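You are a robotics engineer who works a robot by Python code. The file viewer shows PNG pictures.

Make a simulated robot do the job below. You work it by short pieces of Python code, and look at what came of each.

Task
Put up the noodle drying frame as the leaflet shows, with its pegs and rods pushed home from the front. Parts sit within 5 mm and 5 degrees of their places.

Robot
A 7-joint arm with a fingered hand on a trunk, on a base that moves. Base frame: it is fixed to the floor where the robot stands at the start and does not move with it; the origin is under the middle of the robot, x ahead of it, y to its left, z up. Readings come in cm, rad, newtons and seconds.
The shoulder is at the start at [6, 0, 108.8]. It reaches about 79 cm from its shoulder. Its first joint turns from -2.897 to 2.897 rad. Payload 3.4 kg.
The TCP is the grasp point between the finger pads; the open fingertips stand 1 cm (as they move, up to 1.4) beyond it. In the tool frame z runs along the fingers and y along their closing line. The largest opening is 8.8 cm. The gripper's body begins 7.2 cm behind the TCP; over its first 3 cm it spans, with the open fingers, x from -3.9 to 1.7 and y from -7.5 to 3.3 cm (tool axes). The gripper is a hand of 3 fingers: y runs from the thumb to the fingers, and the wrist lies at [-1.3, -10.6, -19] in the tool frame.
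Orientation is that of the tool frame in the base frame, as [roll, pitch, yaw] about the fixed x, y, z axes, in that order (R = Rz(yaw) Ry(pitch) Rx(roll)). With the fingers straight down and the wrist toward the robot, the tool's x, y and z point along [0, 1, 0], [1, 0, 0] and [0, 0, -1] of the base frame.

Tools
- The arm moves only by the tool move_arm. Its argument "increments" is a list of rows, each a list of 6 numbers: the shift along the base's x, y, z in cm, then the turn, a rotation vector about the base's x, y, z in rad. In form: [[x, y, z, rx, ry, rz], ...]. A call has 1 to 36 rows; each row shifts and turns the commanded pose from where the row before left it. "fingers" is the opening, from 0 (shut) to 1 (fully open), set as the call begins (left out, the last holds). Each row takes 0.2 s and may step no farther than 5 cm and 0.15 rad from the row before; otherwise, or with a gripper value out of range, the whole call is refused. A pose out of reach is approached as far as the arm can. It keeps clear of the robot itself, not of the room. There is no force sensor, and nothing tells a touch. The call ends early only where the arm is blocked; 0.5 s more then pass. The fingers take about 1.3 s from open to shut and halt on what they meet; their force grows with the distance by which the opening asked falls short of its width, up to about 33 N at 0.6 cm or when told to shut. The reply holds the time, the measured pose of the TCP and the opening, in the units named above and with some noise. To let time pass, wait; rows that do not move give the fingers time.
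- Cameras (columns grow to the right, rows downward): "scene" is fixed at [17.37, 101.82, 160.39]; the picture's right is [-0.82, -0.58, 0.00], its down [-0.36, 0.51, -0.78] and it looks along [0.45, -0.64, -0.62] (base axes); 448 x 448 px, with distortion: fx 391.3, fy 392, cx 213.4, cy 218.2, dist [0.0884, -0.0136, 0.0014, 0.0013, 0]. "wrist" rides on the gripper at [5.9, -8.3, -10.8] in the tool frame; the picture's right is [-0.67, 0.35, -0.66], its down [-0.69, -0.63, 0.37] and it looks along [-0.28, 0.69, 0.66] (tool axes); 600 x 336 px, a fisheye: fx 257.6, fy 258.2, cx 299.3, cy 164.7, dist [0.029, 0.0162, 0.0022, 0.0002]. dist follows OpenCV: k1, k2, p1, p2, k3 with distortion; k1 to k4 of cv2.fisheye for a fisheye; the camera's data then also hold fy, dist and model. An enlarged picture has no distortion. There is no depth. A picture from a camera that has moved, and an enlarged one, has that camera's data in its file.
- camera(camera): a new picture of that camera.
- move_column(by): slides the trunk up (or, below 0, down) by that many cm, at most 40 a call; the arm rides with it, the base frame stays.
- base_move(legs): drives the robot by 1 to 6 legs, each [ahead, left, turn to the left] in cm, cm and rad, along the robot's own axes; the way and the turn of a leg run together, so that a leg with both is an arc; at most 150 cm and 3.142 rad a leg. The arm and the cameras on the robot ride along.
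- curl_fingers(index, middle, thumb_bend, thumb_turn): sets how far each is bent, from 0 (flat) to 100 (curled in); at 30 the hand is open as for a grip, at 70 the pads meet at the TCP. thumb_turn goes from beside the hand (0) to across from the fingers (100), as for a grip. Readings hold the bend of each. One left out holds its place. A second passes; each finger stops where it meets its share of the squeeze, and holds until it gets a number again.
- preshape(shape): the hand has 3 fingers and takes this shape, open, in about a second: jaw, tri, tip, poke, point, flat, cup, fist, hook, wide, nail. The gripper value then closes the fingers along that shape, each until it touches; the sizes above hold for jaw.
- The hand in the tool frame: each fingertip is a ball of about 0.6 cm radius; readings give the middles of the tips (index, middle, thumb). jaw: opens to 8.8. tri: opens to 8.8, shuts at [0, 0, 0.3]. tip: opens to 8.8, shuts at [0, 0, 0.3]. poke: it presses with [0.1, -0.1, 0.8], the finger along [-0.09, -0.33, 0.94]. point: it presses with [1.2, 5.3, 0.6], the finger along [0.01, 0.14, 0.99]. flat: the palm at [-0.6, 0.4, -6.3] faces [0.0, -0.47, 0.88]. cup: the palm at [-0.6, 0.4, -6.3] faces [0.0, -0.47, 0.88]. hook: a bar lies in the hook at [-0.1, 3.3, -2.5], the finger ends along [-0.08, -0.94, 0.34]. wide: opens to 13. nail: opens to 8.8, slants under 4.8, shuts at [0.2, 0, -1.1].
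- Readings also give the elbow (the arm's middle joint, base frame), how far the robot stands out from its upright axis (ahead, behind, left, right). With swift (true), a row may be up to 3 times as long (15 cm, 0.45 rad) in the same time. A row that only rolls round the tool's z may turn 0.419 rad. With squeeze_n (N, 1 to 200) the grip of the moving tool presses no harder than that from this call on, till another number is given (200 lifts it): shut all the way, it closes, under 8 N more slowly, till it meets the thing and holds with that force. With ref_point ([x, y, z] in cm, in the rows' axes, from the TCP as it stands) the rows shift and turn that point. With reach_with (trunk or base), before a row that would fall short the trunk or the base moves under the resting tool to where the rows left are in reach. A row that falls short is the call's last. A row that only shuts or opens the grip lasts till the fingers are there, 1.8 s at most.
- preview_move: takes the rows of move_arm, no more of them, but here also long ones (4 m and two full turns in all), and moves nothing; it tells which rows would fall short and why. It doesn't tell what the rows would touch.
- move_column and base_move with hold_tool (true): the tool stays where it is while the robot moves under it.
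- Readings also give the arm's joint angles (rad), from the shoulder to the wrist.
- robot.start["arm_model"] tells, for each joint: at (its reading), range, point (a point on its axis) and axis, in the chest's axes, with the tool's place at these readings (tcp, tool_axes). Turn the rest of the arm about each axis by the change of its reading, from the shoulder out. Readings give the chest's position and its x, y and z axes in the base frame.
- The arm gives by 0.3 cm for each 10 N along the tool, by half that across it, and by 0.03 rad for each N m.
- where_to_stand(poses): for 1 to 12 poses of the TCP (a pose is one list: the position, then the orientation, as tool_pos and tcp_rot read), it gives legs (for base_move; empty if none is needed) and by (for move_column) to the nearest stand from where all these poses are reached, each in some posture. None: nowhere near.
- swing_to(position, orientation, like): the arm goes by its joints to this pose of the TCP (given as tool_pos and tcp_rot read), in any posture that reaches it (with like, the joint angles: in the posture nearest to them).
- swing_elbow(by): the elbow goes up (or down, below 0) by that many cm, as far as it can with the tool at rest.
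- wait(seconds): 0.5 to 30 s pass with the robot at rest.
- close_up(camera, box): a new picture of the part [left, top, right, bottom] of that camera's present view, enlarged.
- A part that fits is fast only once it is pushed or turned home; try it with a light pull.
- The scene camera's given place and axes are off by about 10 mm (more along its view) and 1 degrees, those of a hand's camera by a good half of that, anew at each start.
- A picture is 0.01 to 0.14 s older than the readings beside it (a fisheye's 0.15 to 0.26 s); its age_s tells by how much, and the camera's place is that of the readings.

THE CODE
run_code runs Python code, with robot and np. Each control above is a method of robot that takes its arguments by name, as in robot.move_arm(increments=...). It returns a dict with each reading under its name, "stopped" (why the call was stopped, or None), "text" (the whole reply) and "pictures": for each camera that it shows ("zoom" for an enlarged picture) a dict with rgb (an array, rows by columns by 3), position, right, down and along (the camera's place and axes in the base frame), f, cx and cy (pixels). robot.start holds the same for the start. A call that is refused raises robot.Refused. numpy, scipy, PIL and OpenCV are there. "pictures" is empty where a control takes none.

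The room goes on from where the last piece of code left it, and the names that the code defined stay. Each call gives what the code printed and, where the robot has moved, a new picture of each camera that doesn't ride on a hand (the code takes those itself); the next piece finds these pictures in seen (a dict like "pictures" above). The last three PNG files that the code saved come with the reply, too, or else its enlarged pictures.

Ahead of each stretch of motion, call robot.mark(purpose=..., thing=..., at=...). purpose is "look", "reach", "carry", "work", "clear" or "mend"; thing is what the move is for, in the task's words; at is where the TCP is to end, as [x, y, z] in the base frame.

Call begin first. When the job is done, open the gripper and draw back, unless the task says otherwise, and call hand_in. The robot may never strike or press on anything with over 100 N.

Request:
begin()

```text
The code runs in /workdir/runs/start0.
time_s: 0.0
tool_pos: [18.54, 43.39, 104.98]
tcp_rot: [3.141, 0.001, 1.569]
grip_width: 8.76
shape: jaw
bend: [30.0, 30.0, 30.0, 97.0]
fingertips: [[0.46, 4.89, 0.13], [-0.9, 4.95, 0.34], [0.06, -5.04, 0.07]]
joint angles: [-1.801, 0.351, -0.339, 1.611, -0.572, 1.197, 1.698]
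elbow: [4.44, 11.99, 132.14]
trunk travel left (down, up): [-56.1, 2.9]
robot x, y, heading: [0.18, -0.01, 0.001]
stands out: [24.9, 24.5, 51.0, 23.7]
chest position: [-0.11, 0.13, 108.79]
chest axes: [[1.0, 0.0, 0.0009], [0.0, 1.0, -0.0013], [-0.0009, 0.0013, 1.0]]
at 0 s; pictures: scene
```

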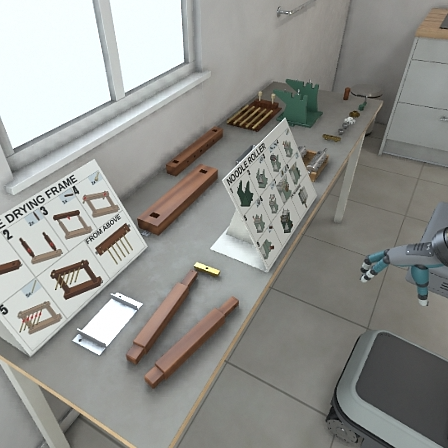

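```python
print(robot.start.keys())
print(robot.start['arm_model'])
print(robot.start['text'])
r=robot.close_up(camera='scene',box=[0,150,150,360])
print(r['pictures'].keys(), {k:v for k,v in r['pictures']['zoom'].items() if k!='rgb'}, r['pictures']['zoom']['rgb'].shape)
r=robot.close_up(camera='scene',box=[60,240,260,400])
r=robot.close_up(camera='scene',box=[120,70,320,250])
```

```text
dict_keys(['stopped', 'text', 'time_s', 'tool_pos', 'tcp_rot', 'grip_width', 'shape', 'bend', 'fingertips', 'joint angles', 'elbow', 'trunk travel left (down, up)', 'robot x, y, heading', 'stands out', 'chest position', 'chest axes', 'pictures', 'arm_model'])
{'at': [-1.80048, 0.35099, -0.33824, 1.61129, -0.57194, 1.19799, 1.69838], 'range': [[-2.86234, 2.86234], [-1.46608, 2.05949], [-2.56563, 2.56563], [0.03491, 2.56563], [-2.86234, 2.86234], [-2.00713, 2.00713], [-3.00197, 3.00197]], 'point': [[6.08, -0.12, -15.32], [6.1, -0.14, 0.03], [5.49, 2.47, 7.37], [4.49, 11.76, 23.39], [5.48, 22.22, 22.97], [8.1, 41.74, 15.34], [12.31, 41.75, 9.75]], 'axis': [[-0.0009, 0.0013, -1.0], [-0.9737, -0.2276, 0.0006], [-0.0774, 0.3336, 0.9395], [-0.9896, 0.0888, -0.1131], [0.1242, 0.9243, -0.361], [-0.7929, -0.1263, -0.5962], [0.6008, 0.0012, -0.7994]], 'slides': [False, False, False, False, False, False, False], 'tcp': [18.67, 43.04, -3.65], 'tool_axes': [[0.0, 1.0, 0.0015], [1.0, 0.0, -0.0012], [-0.0012, 0.0015, -1.0]]}
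time_s: 0.0
tool_pos: [18.54, 43.39, 104.98]
tcp_rot: [3.141, 0.001, 1.569]
grip_width: 8.76
shape: jaw
bend: [30.0, 30.0, 30.0, 97.0]
fingertips: [[0.46, 4.89, 0.13], [-0.9, 4.95, 0.34], [0.06, -5.04, 0.07]]
joint angles: [-1.801, 0.351, -0.339, 1.611, -0.572, 1.197, 1.698]
elbow: [4.44, 11.99, 132.14]
trunk travel left (down, up): [-56.1, 2.9]
robot x, y, heading: [0.18, -0.01, 0.001]
stands out: [24.9, 24.5, 51.0, 23.7]
chest position: [-0.11, 0.13, 108.79]
chest axes: [[1.0, 0.0, 0.0009], [0.0, 1.0, -0.0013], [-0.0009, 0.0013, 1.0]]
dict_keys(['zoom']) {'position': array([ 17.37, 101.82, 160.39]), 'right': array([-0.8172, -0.5764,  0.    ]), 'down': array([-0.3596,  0.5098, -0.7816]), 'along': array([ 0.4505, -0.6387, -0.6238]), 'f': 845.3, 'cx': 494.4, 'cy': 146.5, 'age_s': 0.095} (448, 448, 3)
at 0 s; pictures: 002_zoom.png, 003_zoom.png, 004_zoom.png
```

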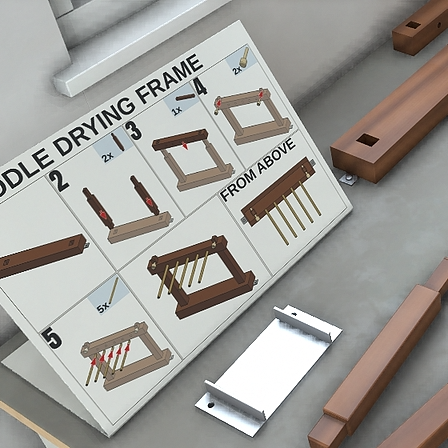

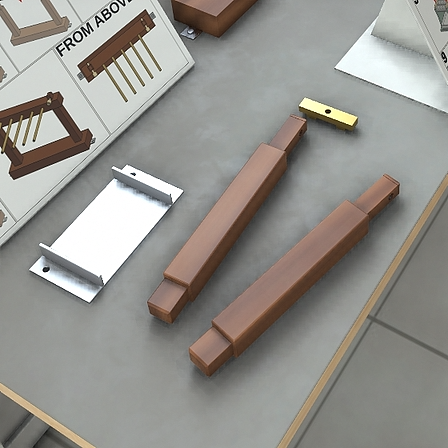

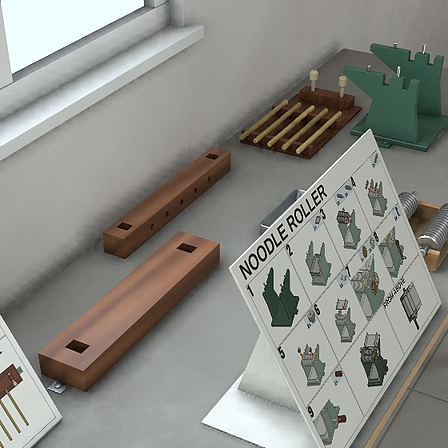

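```python
from PIL import Image
import cv2
def cu(box,name,cam='scene',sc=2):
    r=robot.close_up(camera=cam,box=box)
    p=r['pictures']['zoom']
    im=Image.fromarray(p['rgb'])
    im=im.resize((im.width*sc,im.height*sc),Image.LANCZOS); im.save(name)
    return p
z1=cu([0,190,75,265],'a.png')
z2=cu([55,160,135,240],'b.png')
z3=cu([65,210,145,290],'c.png')
```

```text
at 0 s; pictures: a.png, b.png, c.png
```

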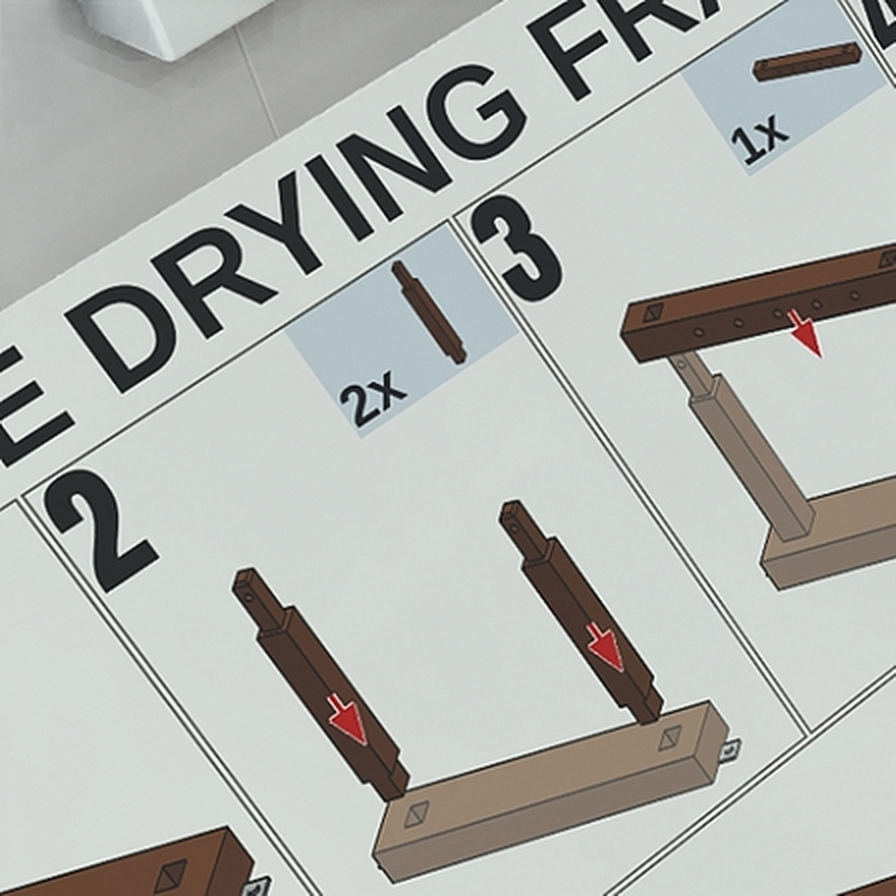

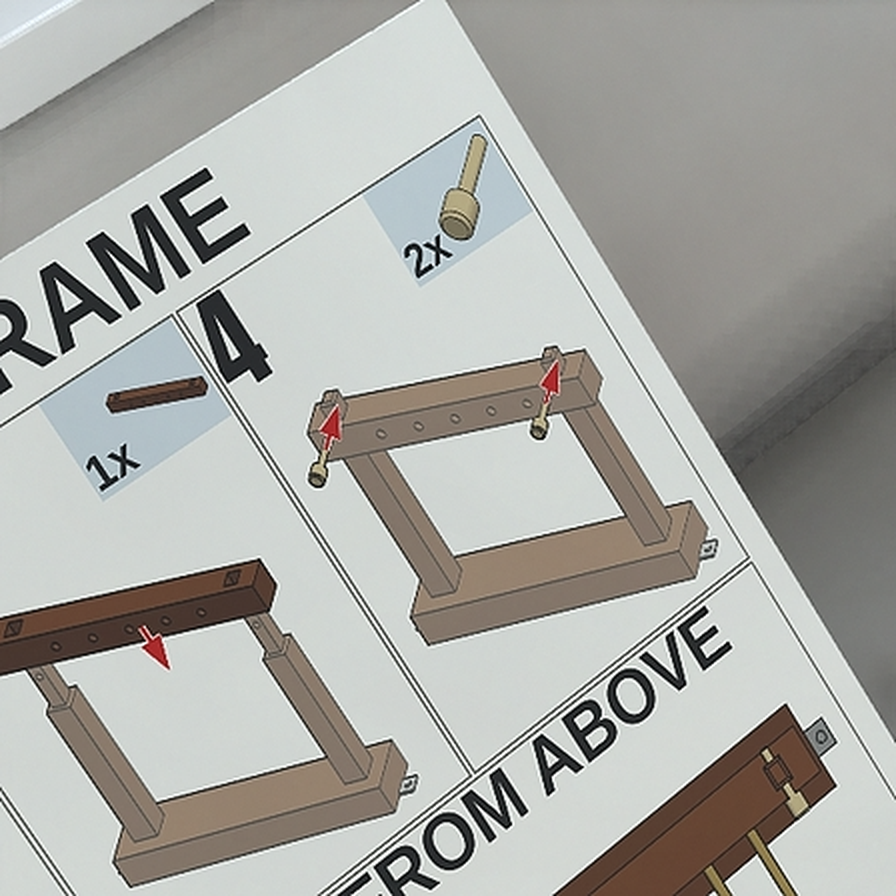

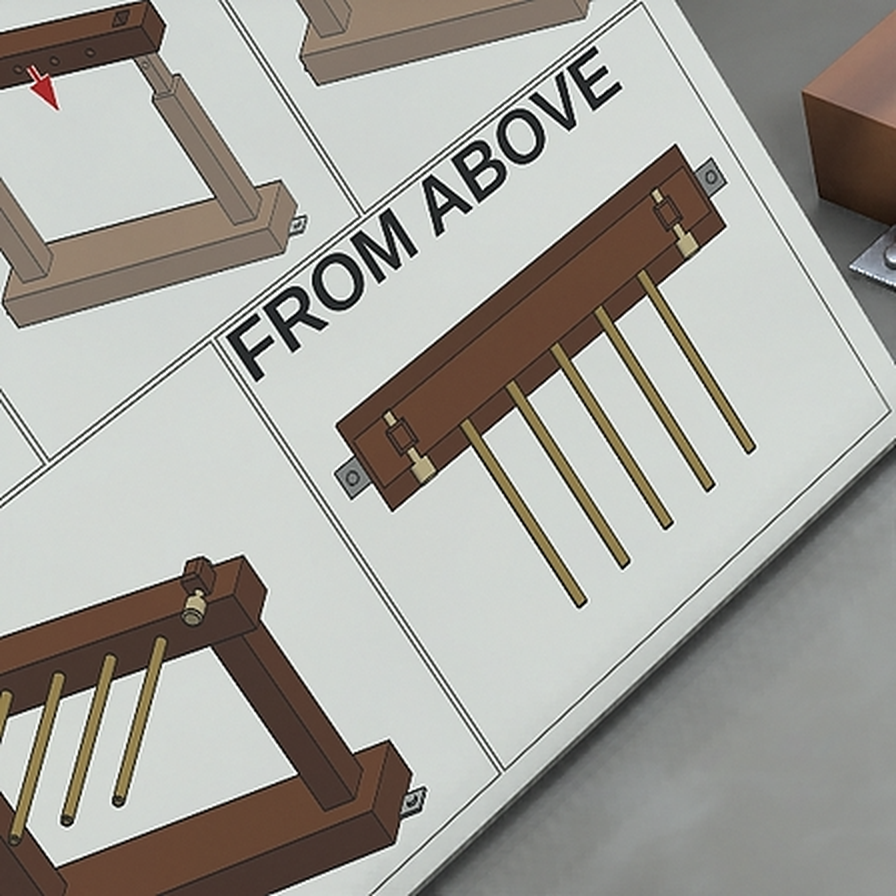

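```python
z4=cu([0,275,80,355],'a.png')
z5=cu([40,245,115,320],'b.png')
z6=cu([215,70,295,150],'c.png')
```

```text
at 0 s; pictures: a.png, b.png, c.png
```

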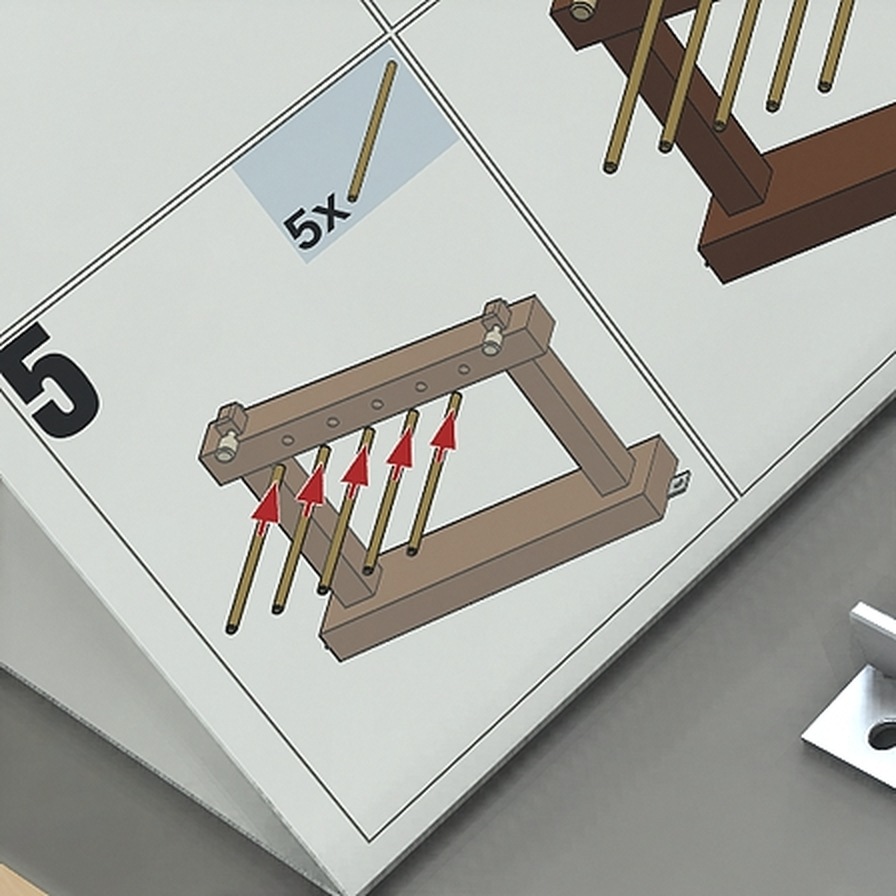

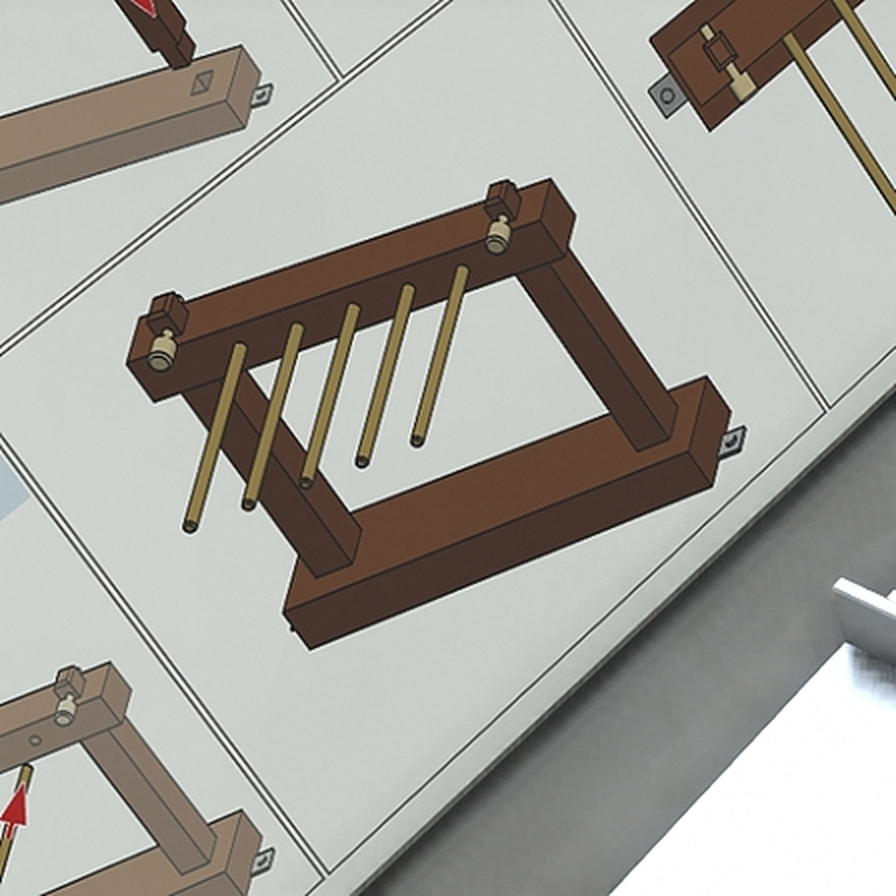

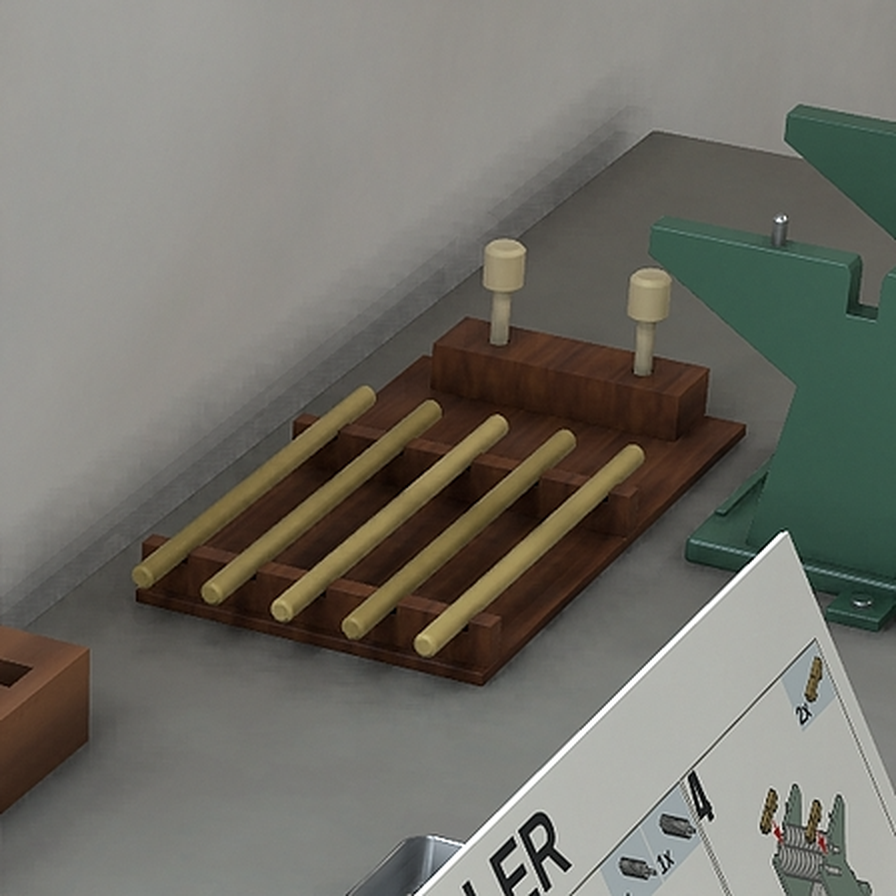

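```python
z7=cu([125,155,225,245],'a.png')
z8=cu([155,115,235,185],'b.png')
z9=cu([115,260,245,395],'c.png')
```

```text
at 0 s; pictures: a.png, b.png, c.png
```

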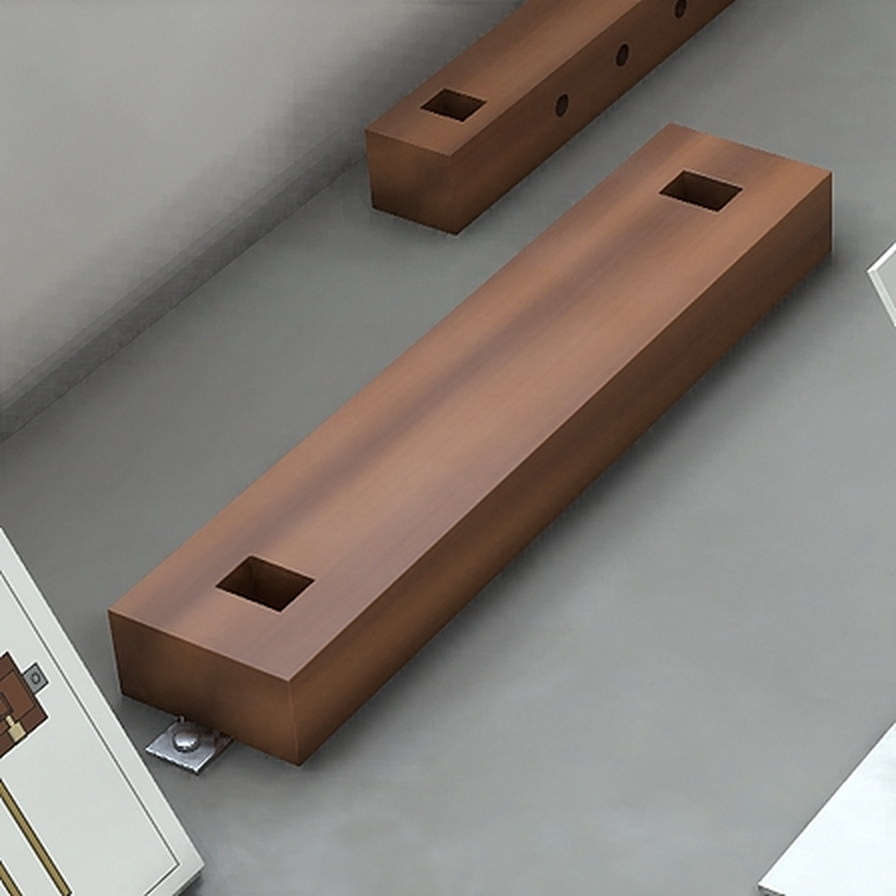

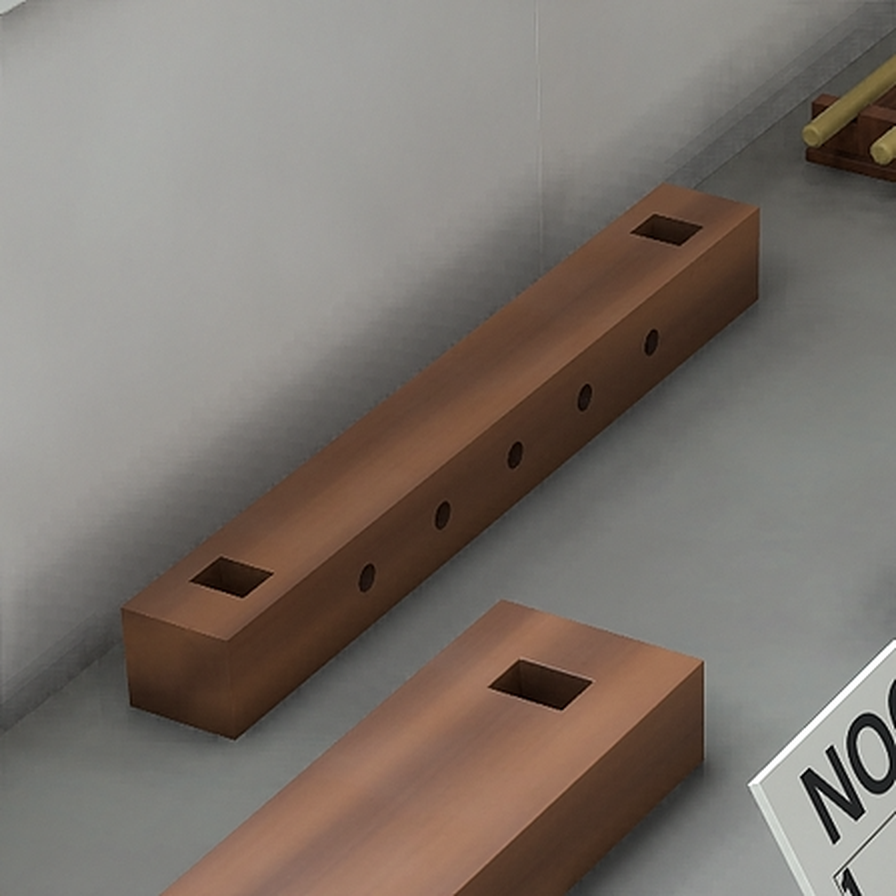

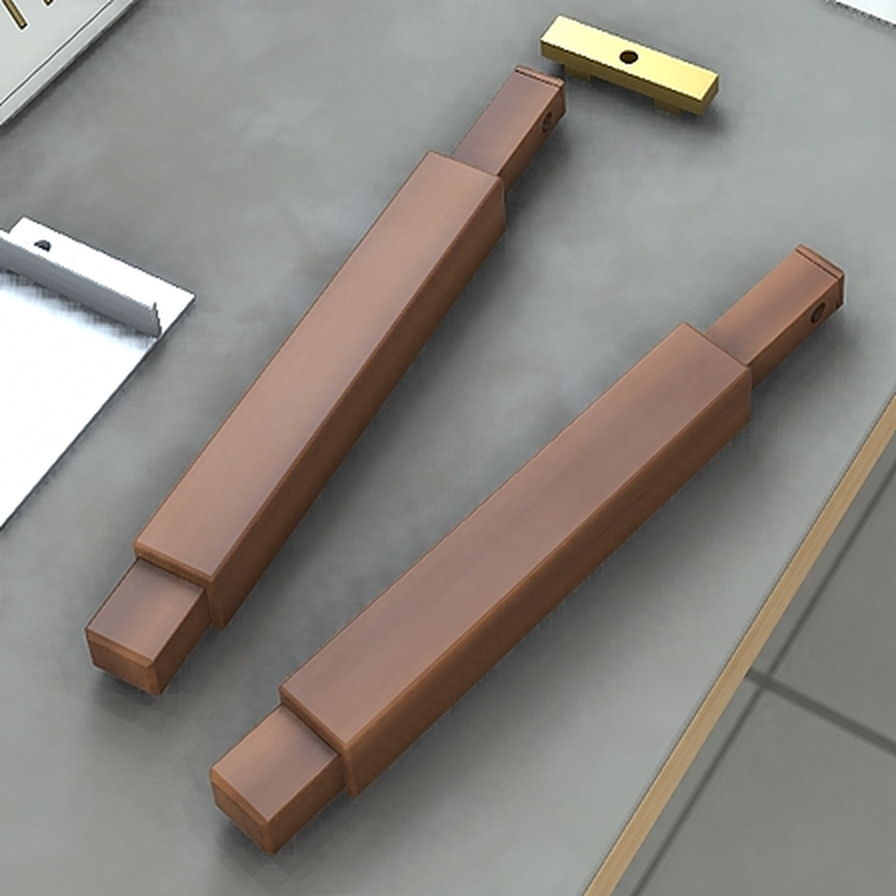

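```python
s=robot.camera(camera='scene')['pictures']['scene']
print({k:v for k,v in s.items() if k!='rgb'})
Image.fromarray(s['rgb']).resize((1344,1344),Image.LANCZOS).save('a.png')
w=robot.camera(camera='wrist')['pictures']['wrist']
print({k:v for k,v in w.items() if k!='rgb'})
Image.fromarray(w['rgb']).resize((1200,672),Image.LANCZOS).save('b.png')
```

```text
{'position': array([ 17.37, 101.82, 160.39]), 'right': array([-0.8172, -0.5764,  0.    ]), 'down': array([-0.3596,  0.5098, -0.7816]), 'along': array([ 0.4505, -0.6387, -0.6238]), 'f': 391.3, 'cx': 213.4, 'cy': 218.2, 'fy': 392.0, 'dist': array([ 0.0884, -0.0136,  0.0014,  0.0013,  0.    ]), 'model': 'radial', 'age_s': 0.095}
{'position': array([ 10.16,  49.13, 115.72]), 'right': array([ 0.3477, -0.6691,  0.6569]), 'down': array([-0.6287, -0.6861, -0.3661]), 'along': array([ 0.6956, -0.2856, -0.6593]), 'f': 257.6, 'cx': 299.3, 'cy': 164.7, 'fy': 258.2, 'dist': array([0.029 , 0.0162, 0.0022, 0.0002]), 'model': 'fisheye', 'age_s': 0.236}
at 0 s; pictures: a.png, b.png
```

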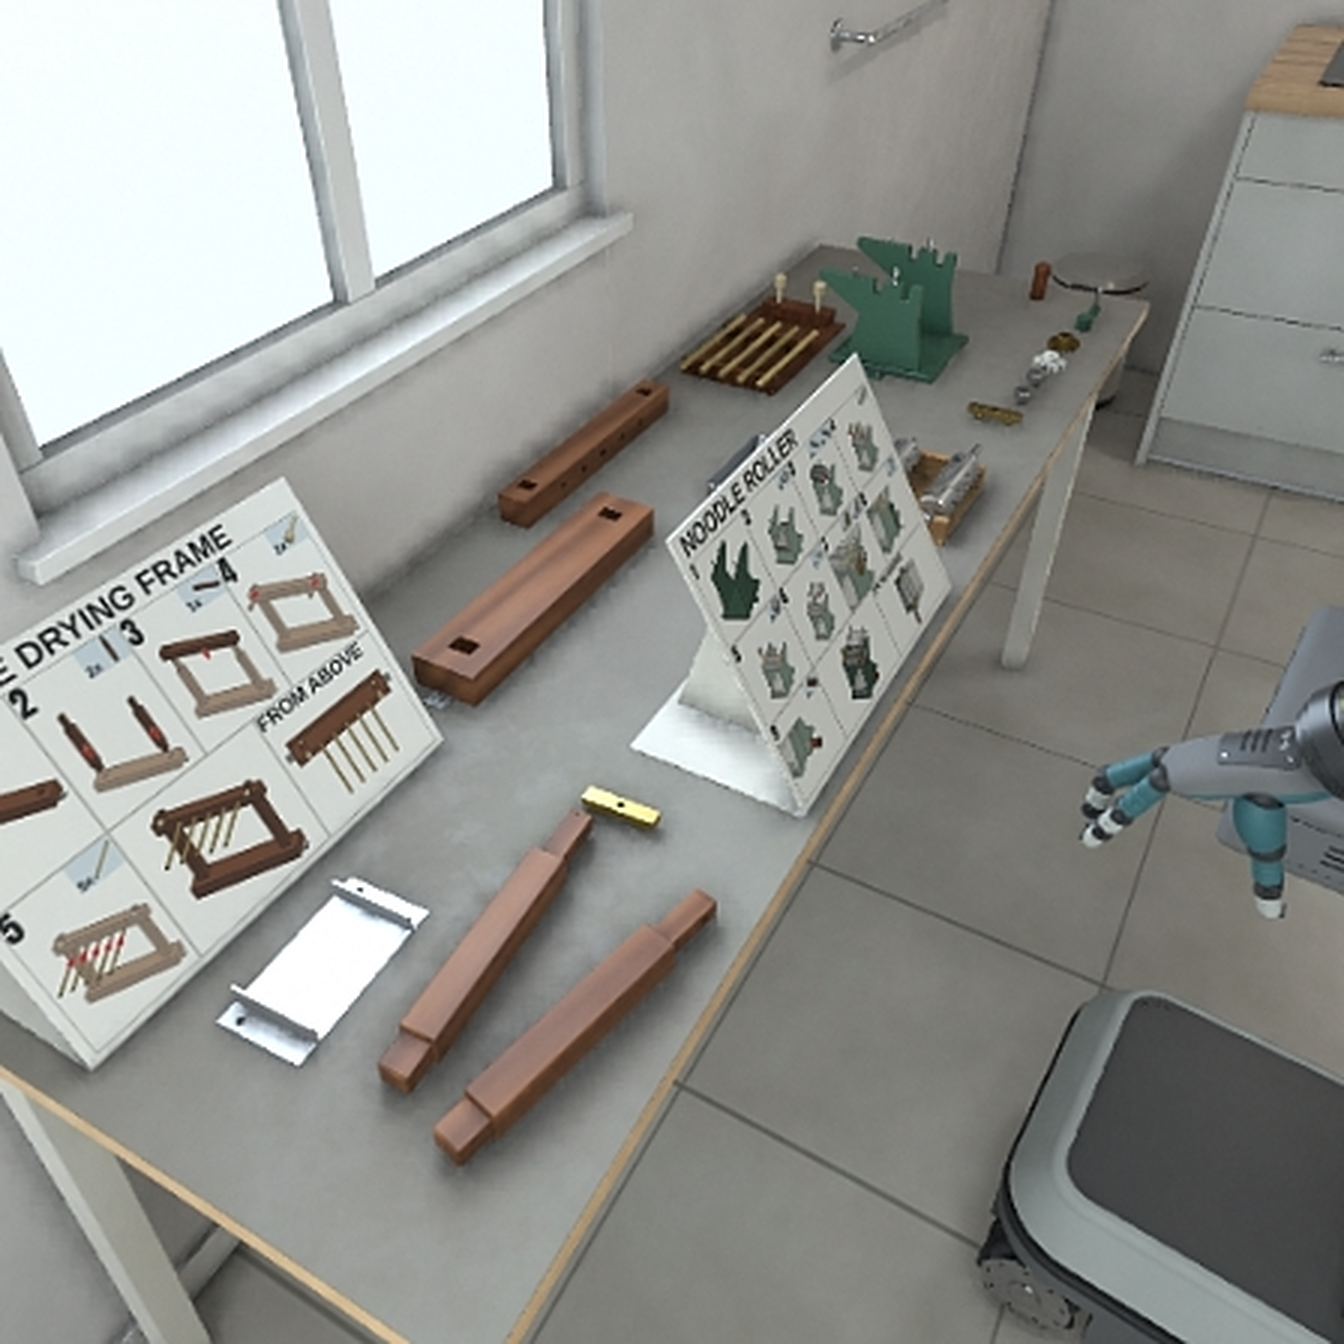

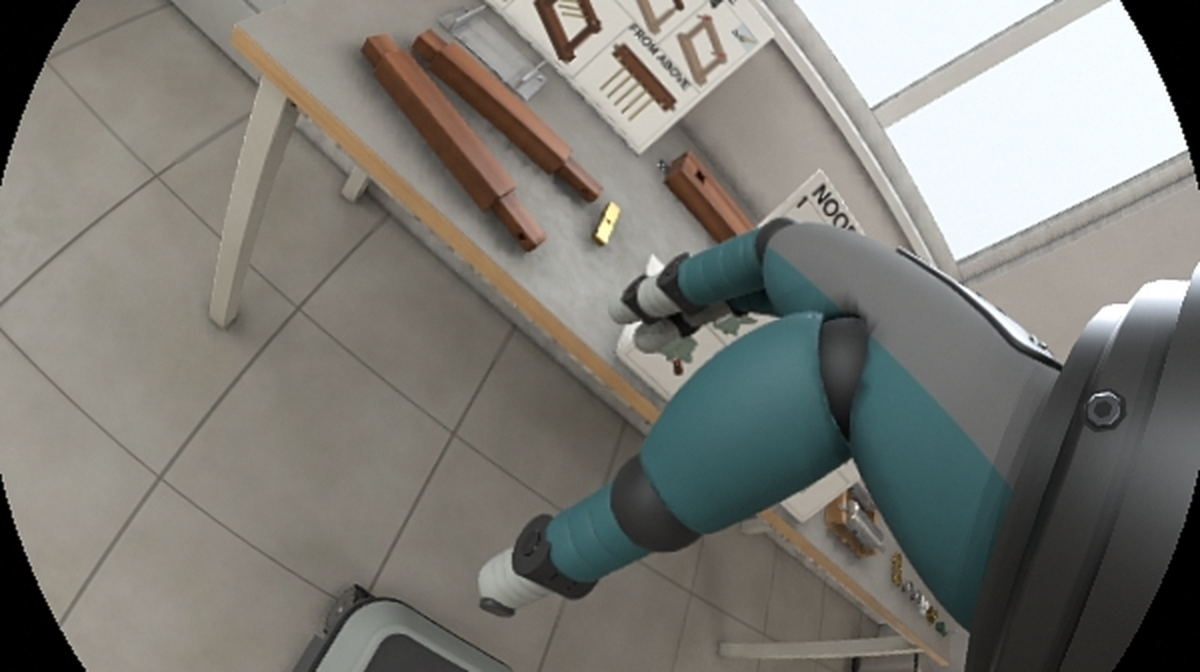

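```python
w0=w; s0=s
w1=cu([170,5,320,135],'a.png','wrist')
w2=cu([300,50,400,150],'b.png','wrist')
print({k:v for k,v in w1.items() if k!='rgb'},w1['rgb'].shape)
print({k:v for k,v in z9.items() if k!='rgb'},z9['rgb'].shape)
```

```text
{'position': array([ 10.16,  49.13, 115.72]), 'right': array([ 0.3477, -0.6691,  0.6569]), 'down': array([-0.6287, -0.6861, -0.3661]), 'along': array([ 0.6956, -0.2856, -0.6593]), 'f': 842.5, 'cx': 523.1, 'cy': 670.8, 'age_s': 0.236} (600, 600, 3)
{'position': array([ 17.37, 101.82, 160.39]), 'right': array([-0.8172, -0.5764,  0.    ]), 'down': array([-0.3596,  0.5098, -0.7816]), 'along': array([ 0.4505, -0.6387, -0.6238]), 'f': 1330.4, 'cx': 336.6, 'cy': -141.0, 'age_s': 0.095} (448, 448, 3)
at 0 s; pictures: a.png, b.png
```

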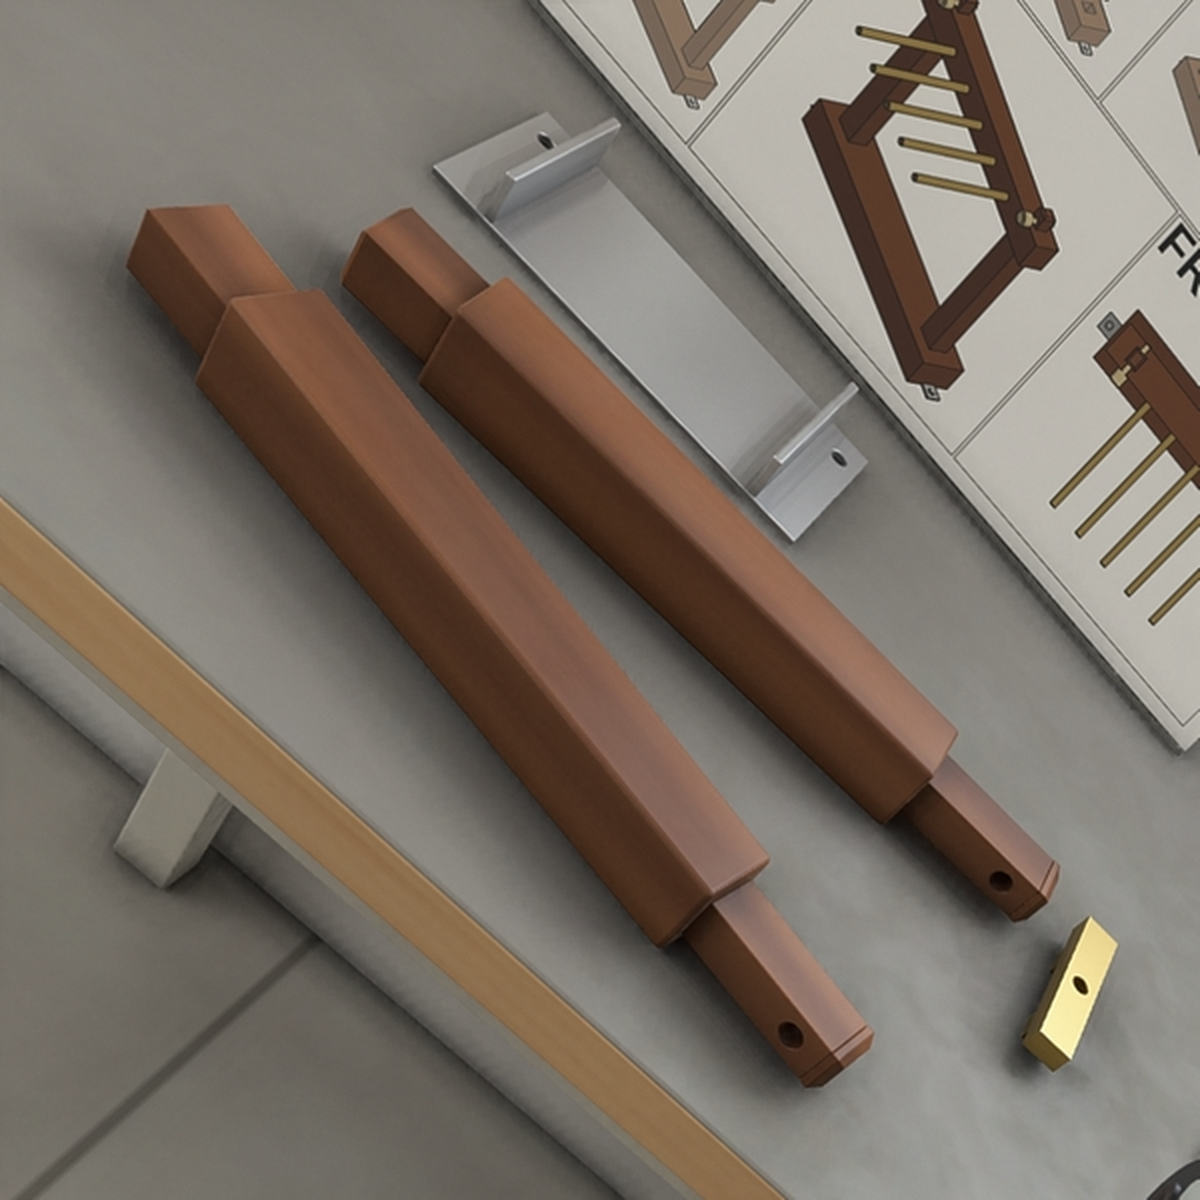

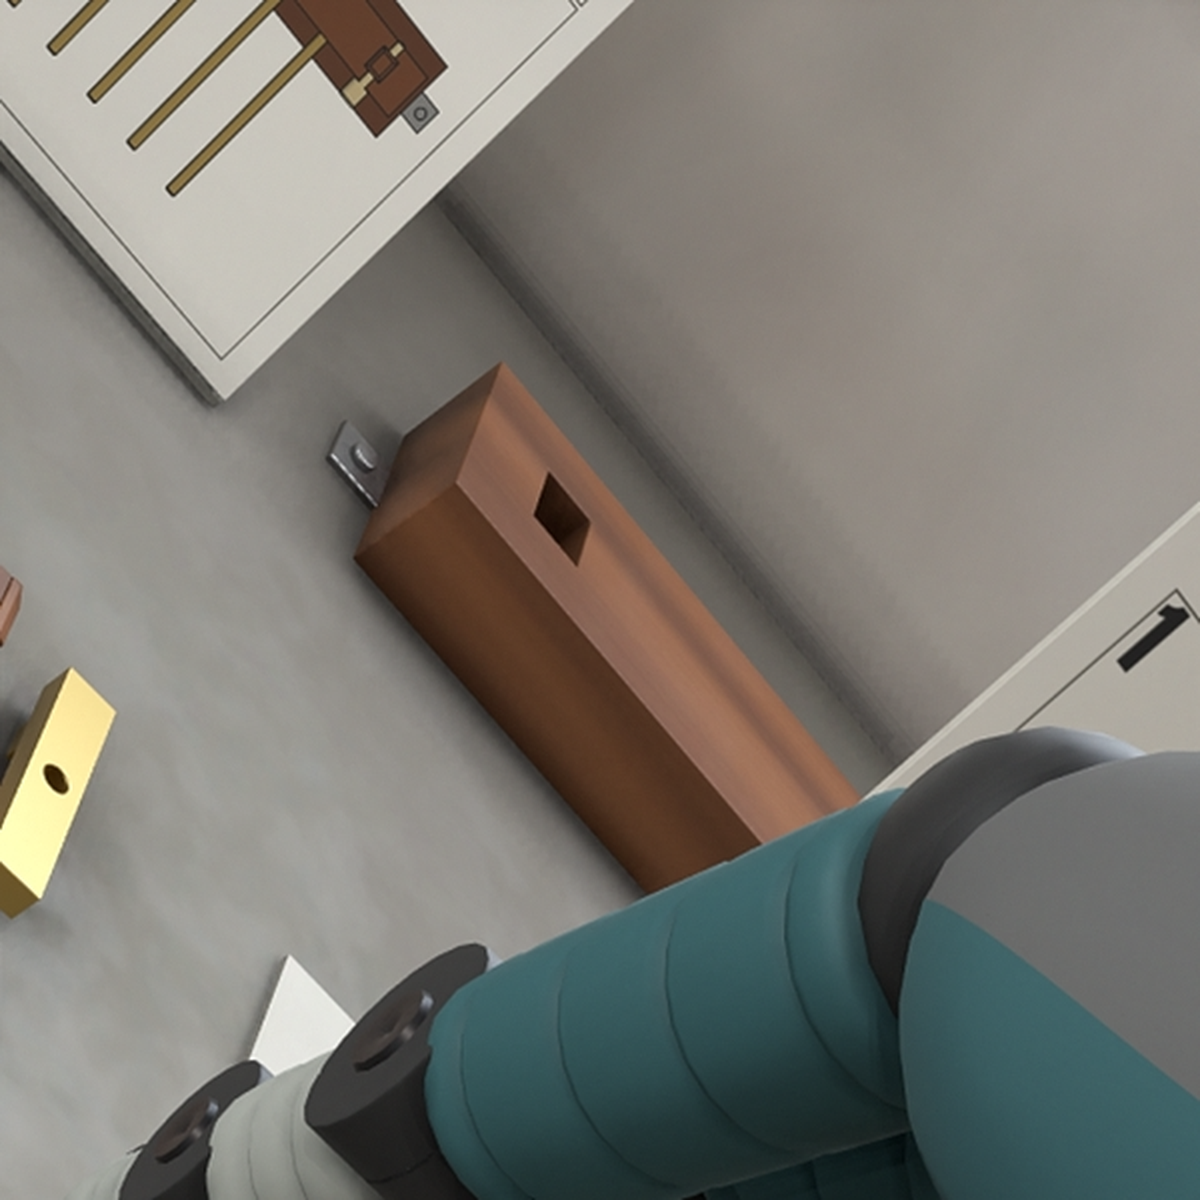

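```python
from scipy.spatial.transform import Rotation as Rot
np.set_printoptions(precision=3,suppress=True,linewidth=150)
def ray(p,u,v,sc=2):
    u=(u+0.5)/sc-0.5; v=(v+0.5)/sc-0.5
    if 'model' in p:
        K=np.array([[p['f'],0,p['cx']],[0,p['fy'],p['cy']],[0,0,1.]])
        pt=np.array([[[u,v]]],float)
        if p['model']=='fisheye': x,y=cv2.fisheye.undistortPoints(pt,K,np.array(p['dist'])).ravel()
        else: x,y=cv2.undistortPoints(pt,K,np.array(p['dist'])).ravel()
    else:
        x=(u-p['cx'])/p['f']; y=(v-p['cy'])/p['f']
    d=p['along']+x*p['right']+y*p['down']
    return np.array(p['position'],float),d/np.linalg.norm(d)
def tri(*rs):
    A=np.zeros((3,3));b=np.zeros(3)
    for o,d in rs:
        M=np.eye(3)-np.outer(d,d);A+=M;b+=M@o
    X=np.linalg.solve(A,b)
    return X,[round(float(np.linalg.norm(np.cross(X-o,d))),2) for o,d in rs]
def onz(r,z):
    o,d=r; return o+d*(z-o[2])/d[2]
def onplane(r,P,n):
    o,d=r; return o+d*((P-o)@n)/(d@n)
pairs={
'A_top_near_topend':((z9,752,372),(w1,711,897)),
'A_top_far_topend':((z9,686,322),(w1,769,860)),
'A_top_near_botend':((z9,346,750),(w1,232,299)),
'A_top_far_botend':((z9,279,690),(w1,322,290)),
'A_hole':((z9,818,312),(w1,790,1035)),
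'B_hole':((z9,547,122),(w1,1001,881)),
'B_top_near_topend':((z9,501,179),(w1,932,777)),
'B_top_far_topend':((z9,431,152),(w1,957,734)),
'B_top_near_botend':((z9,213,580),(w1,459,311)),
'B_top_far_botend':((z9,135,545),(w1,506,278)),
'brasshole':((z9,628,57),(w1,1080,985)),
'base_top_front':((z7,290,680),(w2,456,483)),
'base_top_back':((z7,107,611),(w2,501,362)),
'base_bot_front':((z7,301,766),(w2,354,556)),
'screw':((z7,186,738),(w2,364,455)),
'm1':((z7,282,610),(w2,534,514)),
'm2':((z7,216,586),(w2,550,471)),
'm3':((z7,249,556),(w2,591,520)),
'm4':((z7,314,580),(w2,580,566)),
}
for k,(a,b) in pairs.items():
    print(k,*tri(ray(*a),ray(*b)))
```

```text
A_top_near_topend [50.074 50.449 81.041] [0.23, 0.23]
A_top_far_topend [53.288 50.061 81.084] [0.29, 0.29]
A_top_near_botend [52.391 70.331 81.294] [0.13, 0.13]
A_top_far_botend [55.638 69.926 81.243] [0.08, 0.08]
A_hole [50.108 45.846 79.563] [0.35, 0.35]
B_hole [64.57  43.906 79.421] [0.29, 0.29]
B_top_near_topend [63.362 48.378 80.928] [0.25, 0.25]
B_top_far_topend [66.539 48.832 80.886] [0.24, 0.24]
B_top_near_botend [60.174 68.184 81.218] [0.15, 0.15]
B_top_far_botend [63.342 68.683 81.199] [0.12, 0.12]
brasshole [64.017 39.053 79.387] [0.34, 0.34]
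base_top_front [86.221 34.781 81.539] [0.29, 0.29]
base_top_back [94.332 35.486 81.425] [0.24, 0.24]
base_bot_front [86.039 34.901 77.709] [0.31, 0.31]
screw [90.097 36.449 78.068] [0.33, 0.33]
m1 [89.011 32.072 81.601] [0.32, 0.32]
m2 [92.03  32.251 81.498] [0.27, 0.27]
m3 [92.314 30.179 81.44 ] [0.27, 0.27]
m4 [89.401 29.893 81.487] [0.24, 0.24]
at 0 s; pictures: none, as the robot has not moved
```

```python
T=77.75
def P(p,u,v,z,sc=2): return onz(ray(p,u,v,sc),z)
def vert(p,bot,top,z0=T,sc=2):
    B=P(p,*bot,z0,sc); X,e=tri(ray(p,*top,sc),(B,np.array([0,0,1.])))
    return B,X,e
print('base',vert(z7,(301,766),(290,680)),vert(z7,(122,692),(107,611)),vert(z7,(831,252),(832,172)))
for uv in [(290,680),(107,611),(670,124),(832,172),(282,610),(216,586),(249,556),(314,580),(659,193),(685,171),(742,189),(717,211)]:
    print(uv,P(z7,*uv,81.55))
print('bar',vert(z8,(236,739),(229,641)),vert(z8,(131,705),(122,608)),vert(z8,(758,299),(759,208)))
for uv in [(229,641),(122,608),(666,183),(759,208),(191,581),(222,557),(274,573),(244,597),(631,234),(655,214),(702,227),(680,247)]:
    print(uv,P(z8,*uv,81.75))
print('table')
for uv in [(510,1340),(808,850),(1147,302),(820,245),(0,1068),(400,1340),(380,590)]:
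    print(uv,P(s0,*uv,T,3))
print('roller leaflet')
for uv in [(803,815),(952,590),(632,746)]:
    print(uv,P(s0,*uv,T,3))
print('frame leaflet')
for uv in [(90,1070),(441,742)]:
    print(uv,P(s0,*uv,T,3))
print('tray')
for uv in [(136,601),(484,686),(745,433)]:
    print(uv,P(z6,*uv,T))
print('roller', [P(s0,*uv,T,3) for uv in [(830,362),(932,382),(968,342)]])
print('leaflet tops', tri(ray(s0,667,541,3),ray(w0,821,170,2)), tri(ray(s0,283,478,3),ray(w0,775,37,2)))
```

```text
base (array([86.266, 34.558, 77.75 ]), array([86.279, 34.571, 81.748]), [0.02, 0.02]) (array([94.365, 35.231, 77.75 ]), array([94.392, 35.263, 81.562]), [0.04, 0.04]) (array([90.01 , -4.098, 77.75 ]), array([90.004, -4.102, 81.773]), [0.01, 0.01])
(290, 680) [86.465 34.415 81.55 ]
(107, 611) [94.433 35.285 81.55 ]
(670, 124) [98.222 -3.607 81.55 ]
(832, 172) [90.204 -4.406 81.55 ]
(282, 610) [89.33  31.615 81.55 ]
(216, 586) [92.22  31.945 81.55 ]
(249, 556) [92.443 29.925 81.55 ]
(314, 580) [89.549 29.63  81.55 ]
(659, 193) [95.217  1.194 81.55 ]
(685, 171) [95.372 -0.859 81.55 ]
(742, 189) [92.538 -1.086 81.55 ]
(717, 211) [92.376  0.929 81.55 ]
bar (array([104.106,   4.144,  77.75 ]), array([104.108,   4.146,  81.712]), [0.0, 0.0]) (array([108.545,   4.56 ,  77.75 ]), array([108.552,   4.566,  81.695]), [0.01, 0.01]) (array([107.881, -33.836,  77.75 ]), array([107.889, -33.831,  81.766]), [0.01, 0.01])
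(229, 641) [104.067   4.195  81.75 ]
(122, 608) [108.495   4.64   81.75 ]
(666, 183) [112.28  -33.562  81.75 ]
(759, 208) [107.915 -33.853  81.75 ]
(191, 581) [107.718   1.854  81.75 ]
(222, 557) [107.889  -0.049  81.75 ]
(274, 573) [105.691  -0.246  81.75 ]
(244, 597) [105.511   1.628  81.75 ]
(631, 234) [110.774 -28.994  81.75 ]
(655, 214) [111.02  -31.001  81.75 ]
(702, 227) [108.818 -31.133  81.75 ]
(680, 247) [108.526 -29.181  81.75 ]
table
(510, 1340) [43.462 79.499 77.75 ]
(808, 850) [47.675 31.92  77.75 ]
(1147, 302) [  61.937 -114.678   77.75 ]
(820, 245) [ 122.867 -108.668   77.75 ]
(0, 1068) [88.15  86.892 77.75 ]
(400, 1340) [49.267 83.498 77.75 ]
(380, 590) [110.176  25.025  77.75 ]
roller leaflet
(803, 815) [50.212 28.277 77.75 ]
(952, 590) [ 53.769 -14.72   77.75 ]
(632, 746) [69.249 29.912 77.75 ]
frame leaflet
(90, 1070) [82.363 83.252 77.75 ]
(441, 742) [85.711 40.744 77.75 ]
tray
(136, 601) [113.463 -45.75   77.75 ]
(484, 686) [ 97.2   -47.351  77.75 ]
(745, 433) [100.363 -76.644  77.75 ]
roller [array([ 96.031, -62.904,  77.75 ]), array([ 79.416, -65.385,  77.75 ]), array([ 80.814, -82.422,  77.75 ])]
leaflet tops (array([ 65.264,  30.111, 104.202]), [0.13, 0.13]) (array([100.941,  41.76 , 104.004]), [0.08, 0.08])
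at 0 s; pictures: none, as the robot has not moved
```

```python
za=cu([300,170,448,448],'a.png')
wa=cu([330,0,520,180],'b.png','wrist')
zb=cu([0,50,220,220],'c.png')
```

```text
at 0 s; pictures: a.png, b.png, c.png
```

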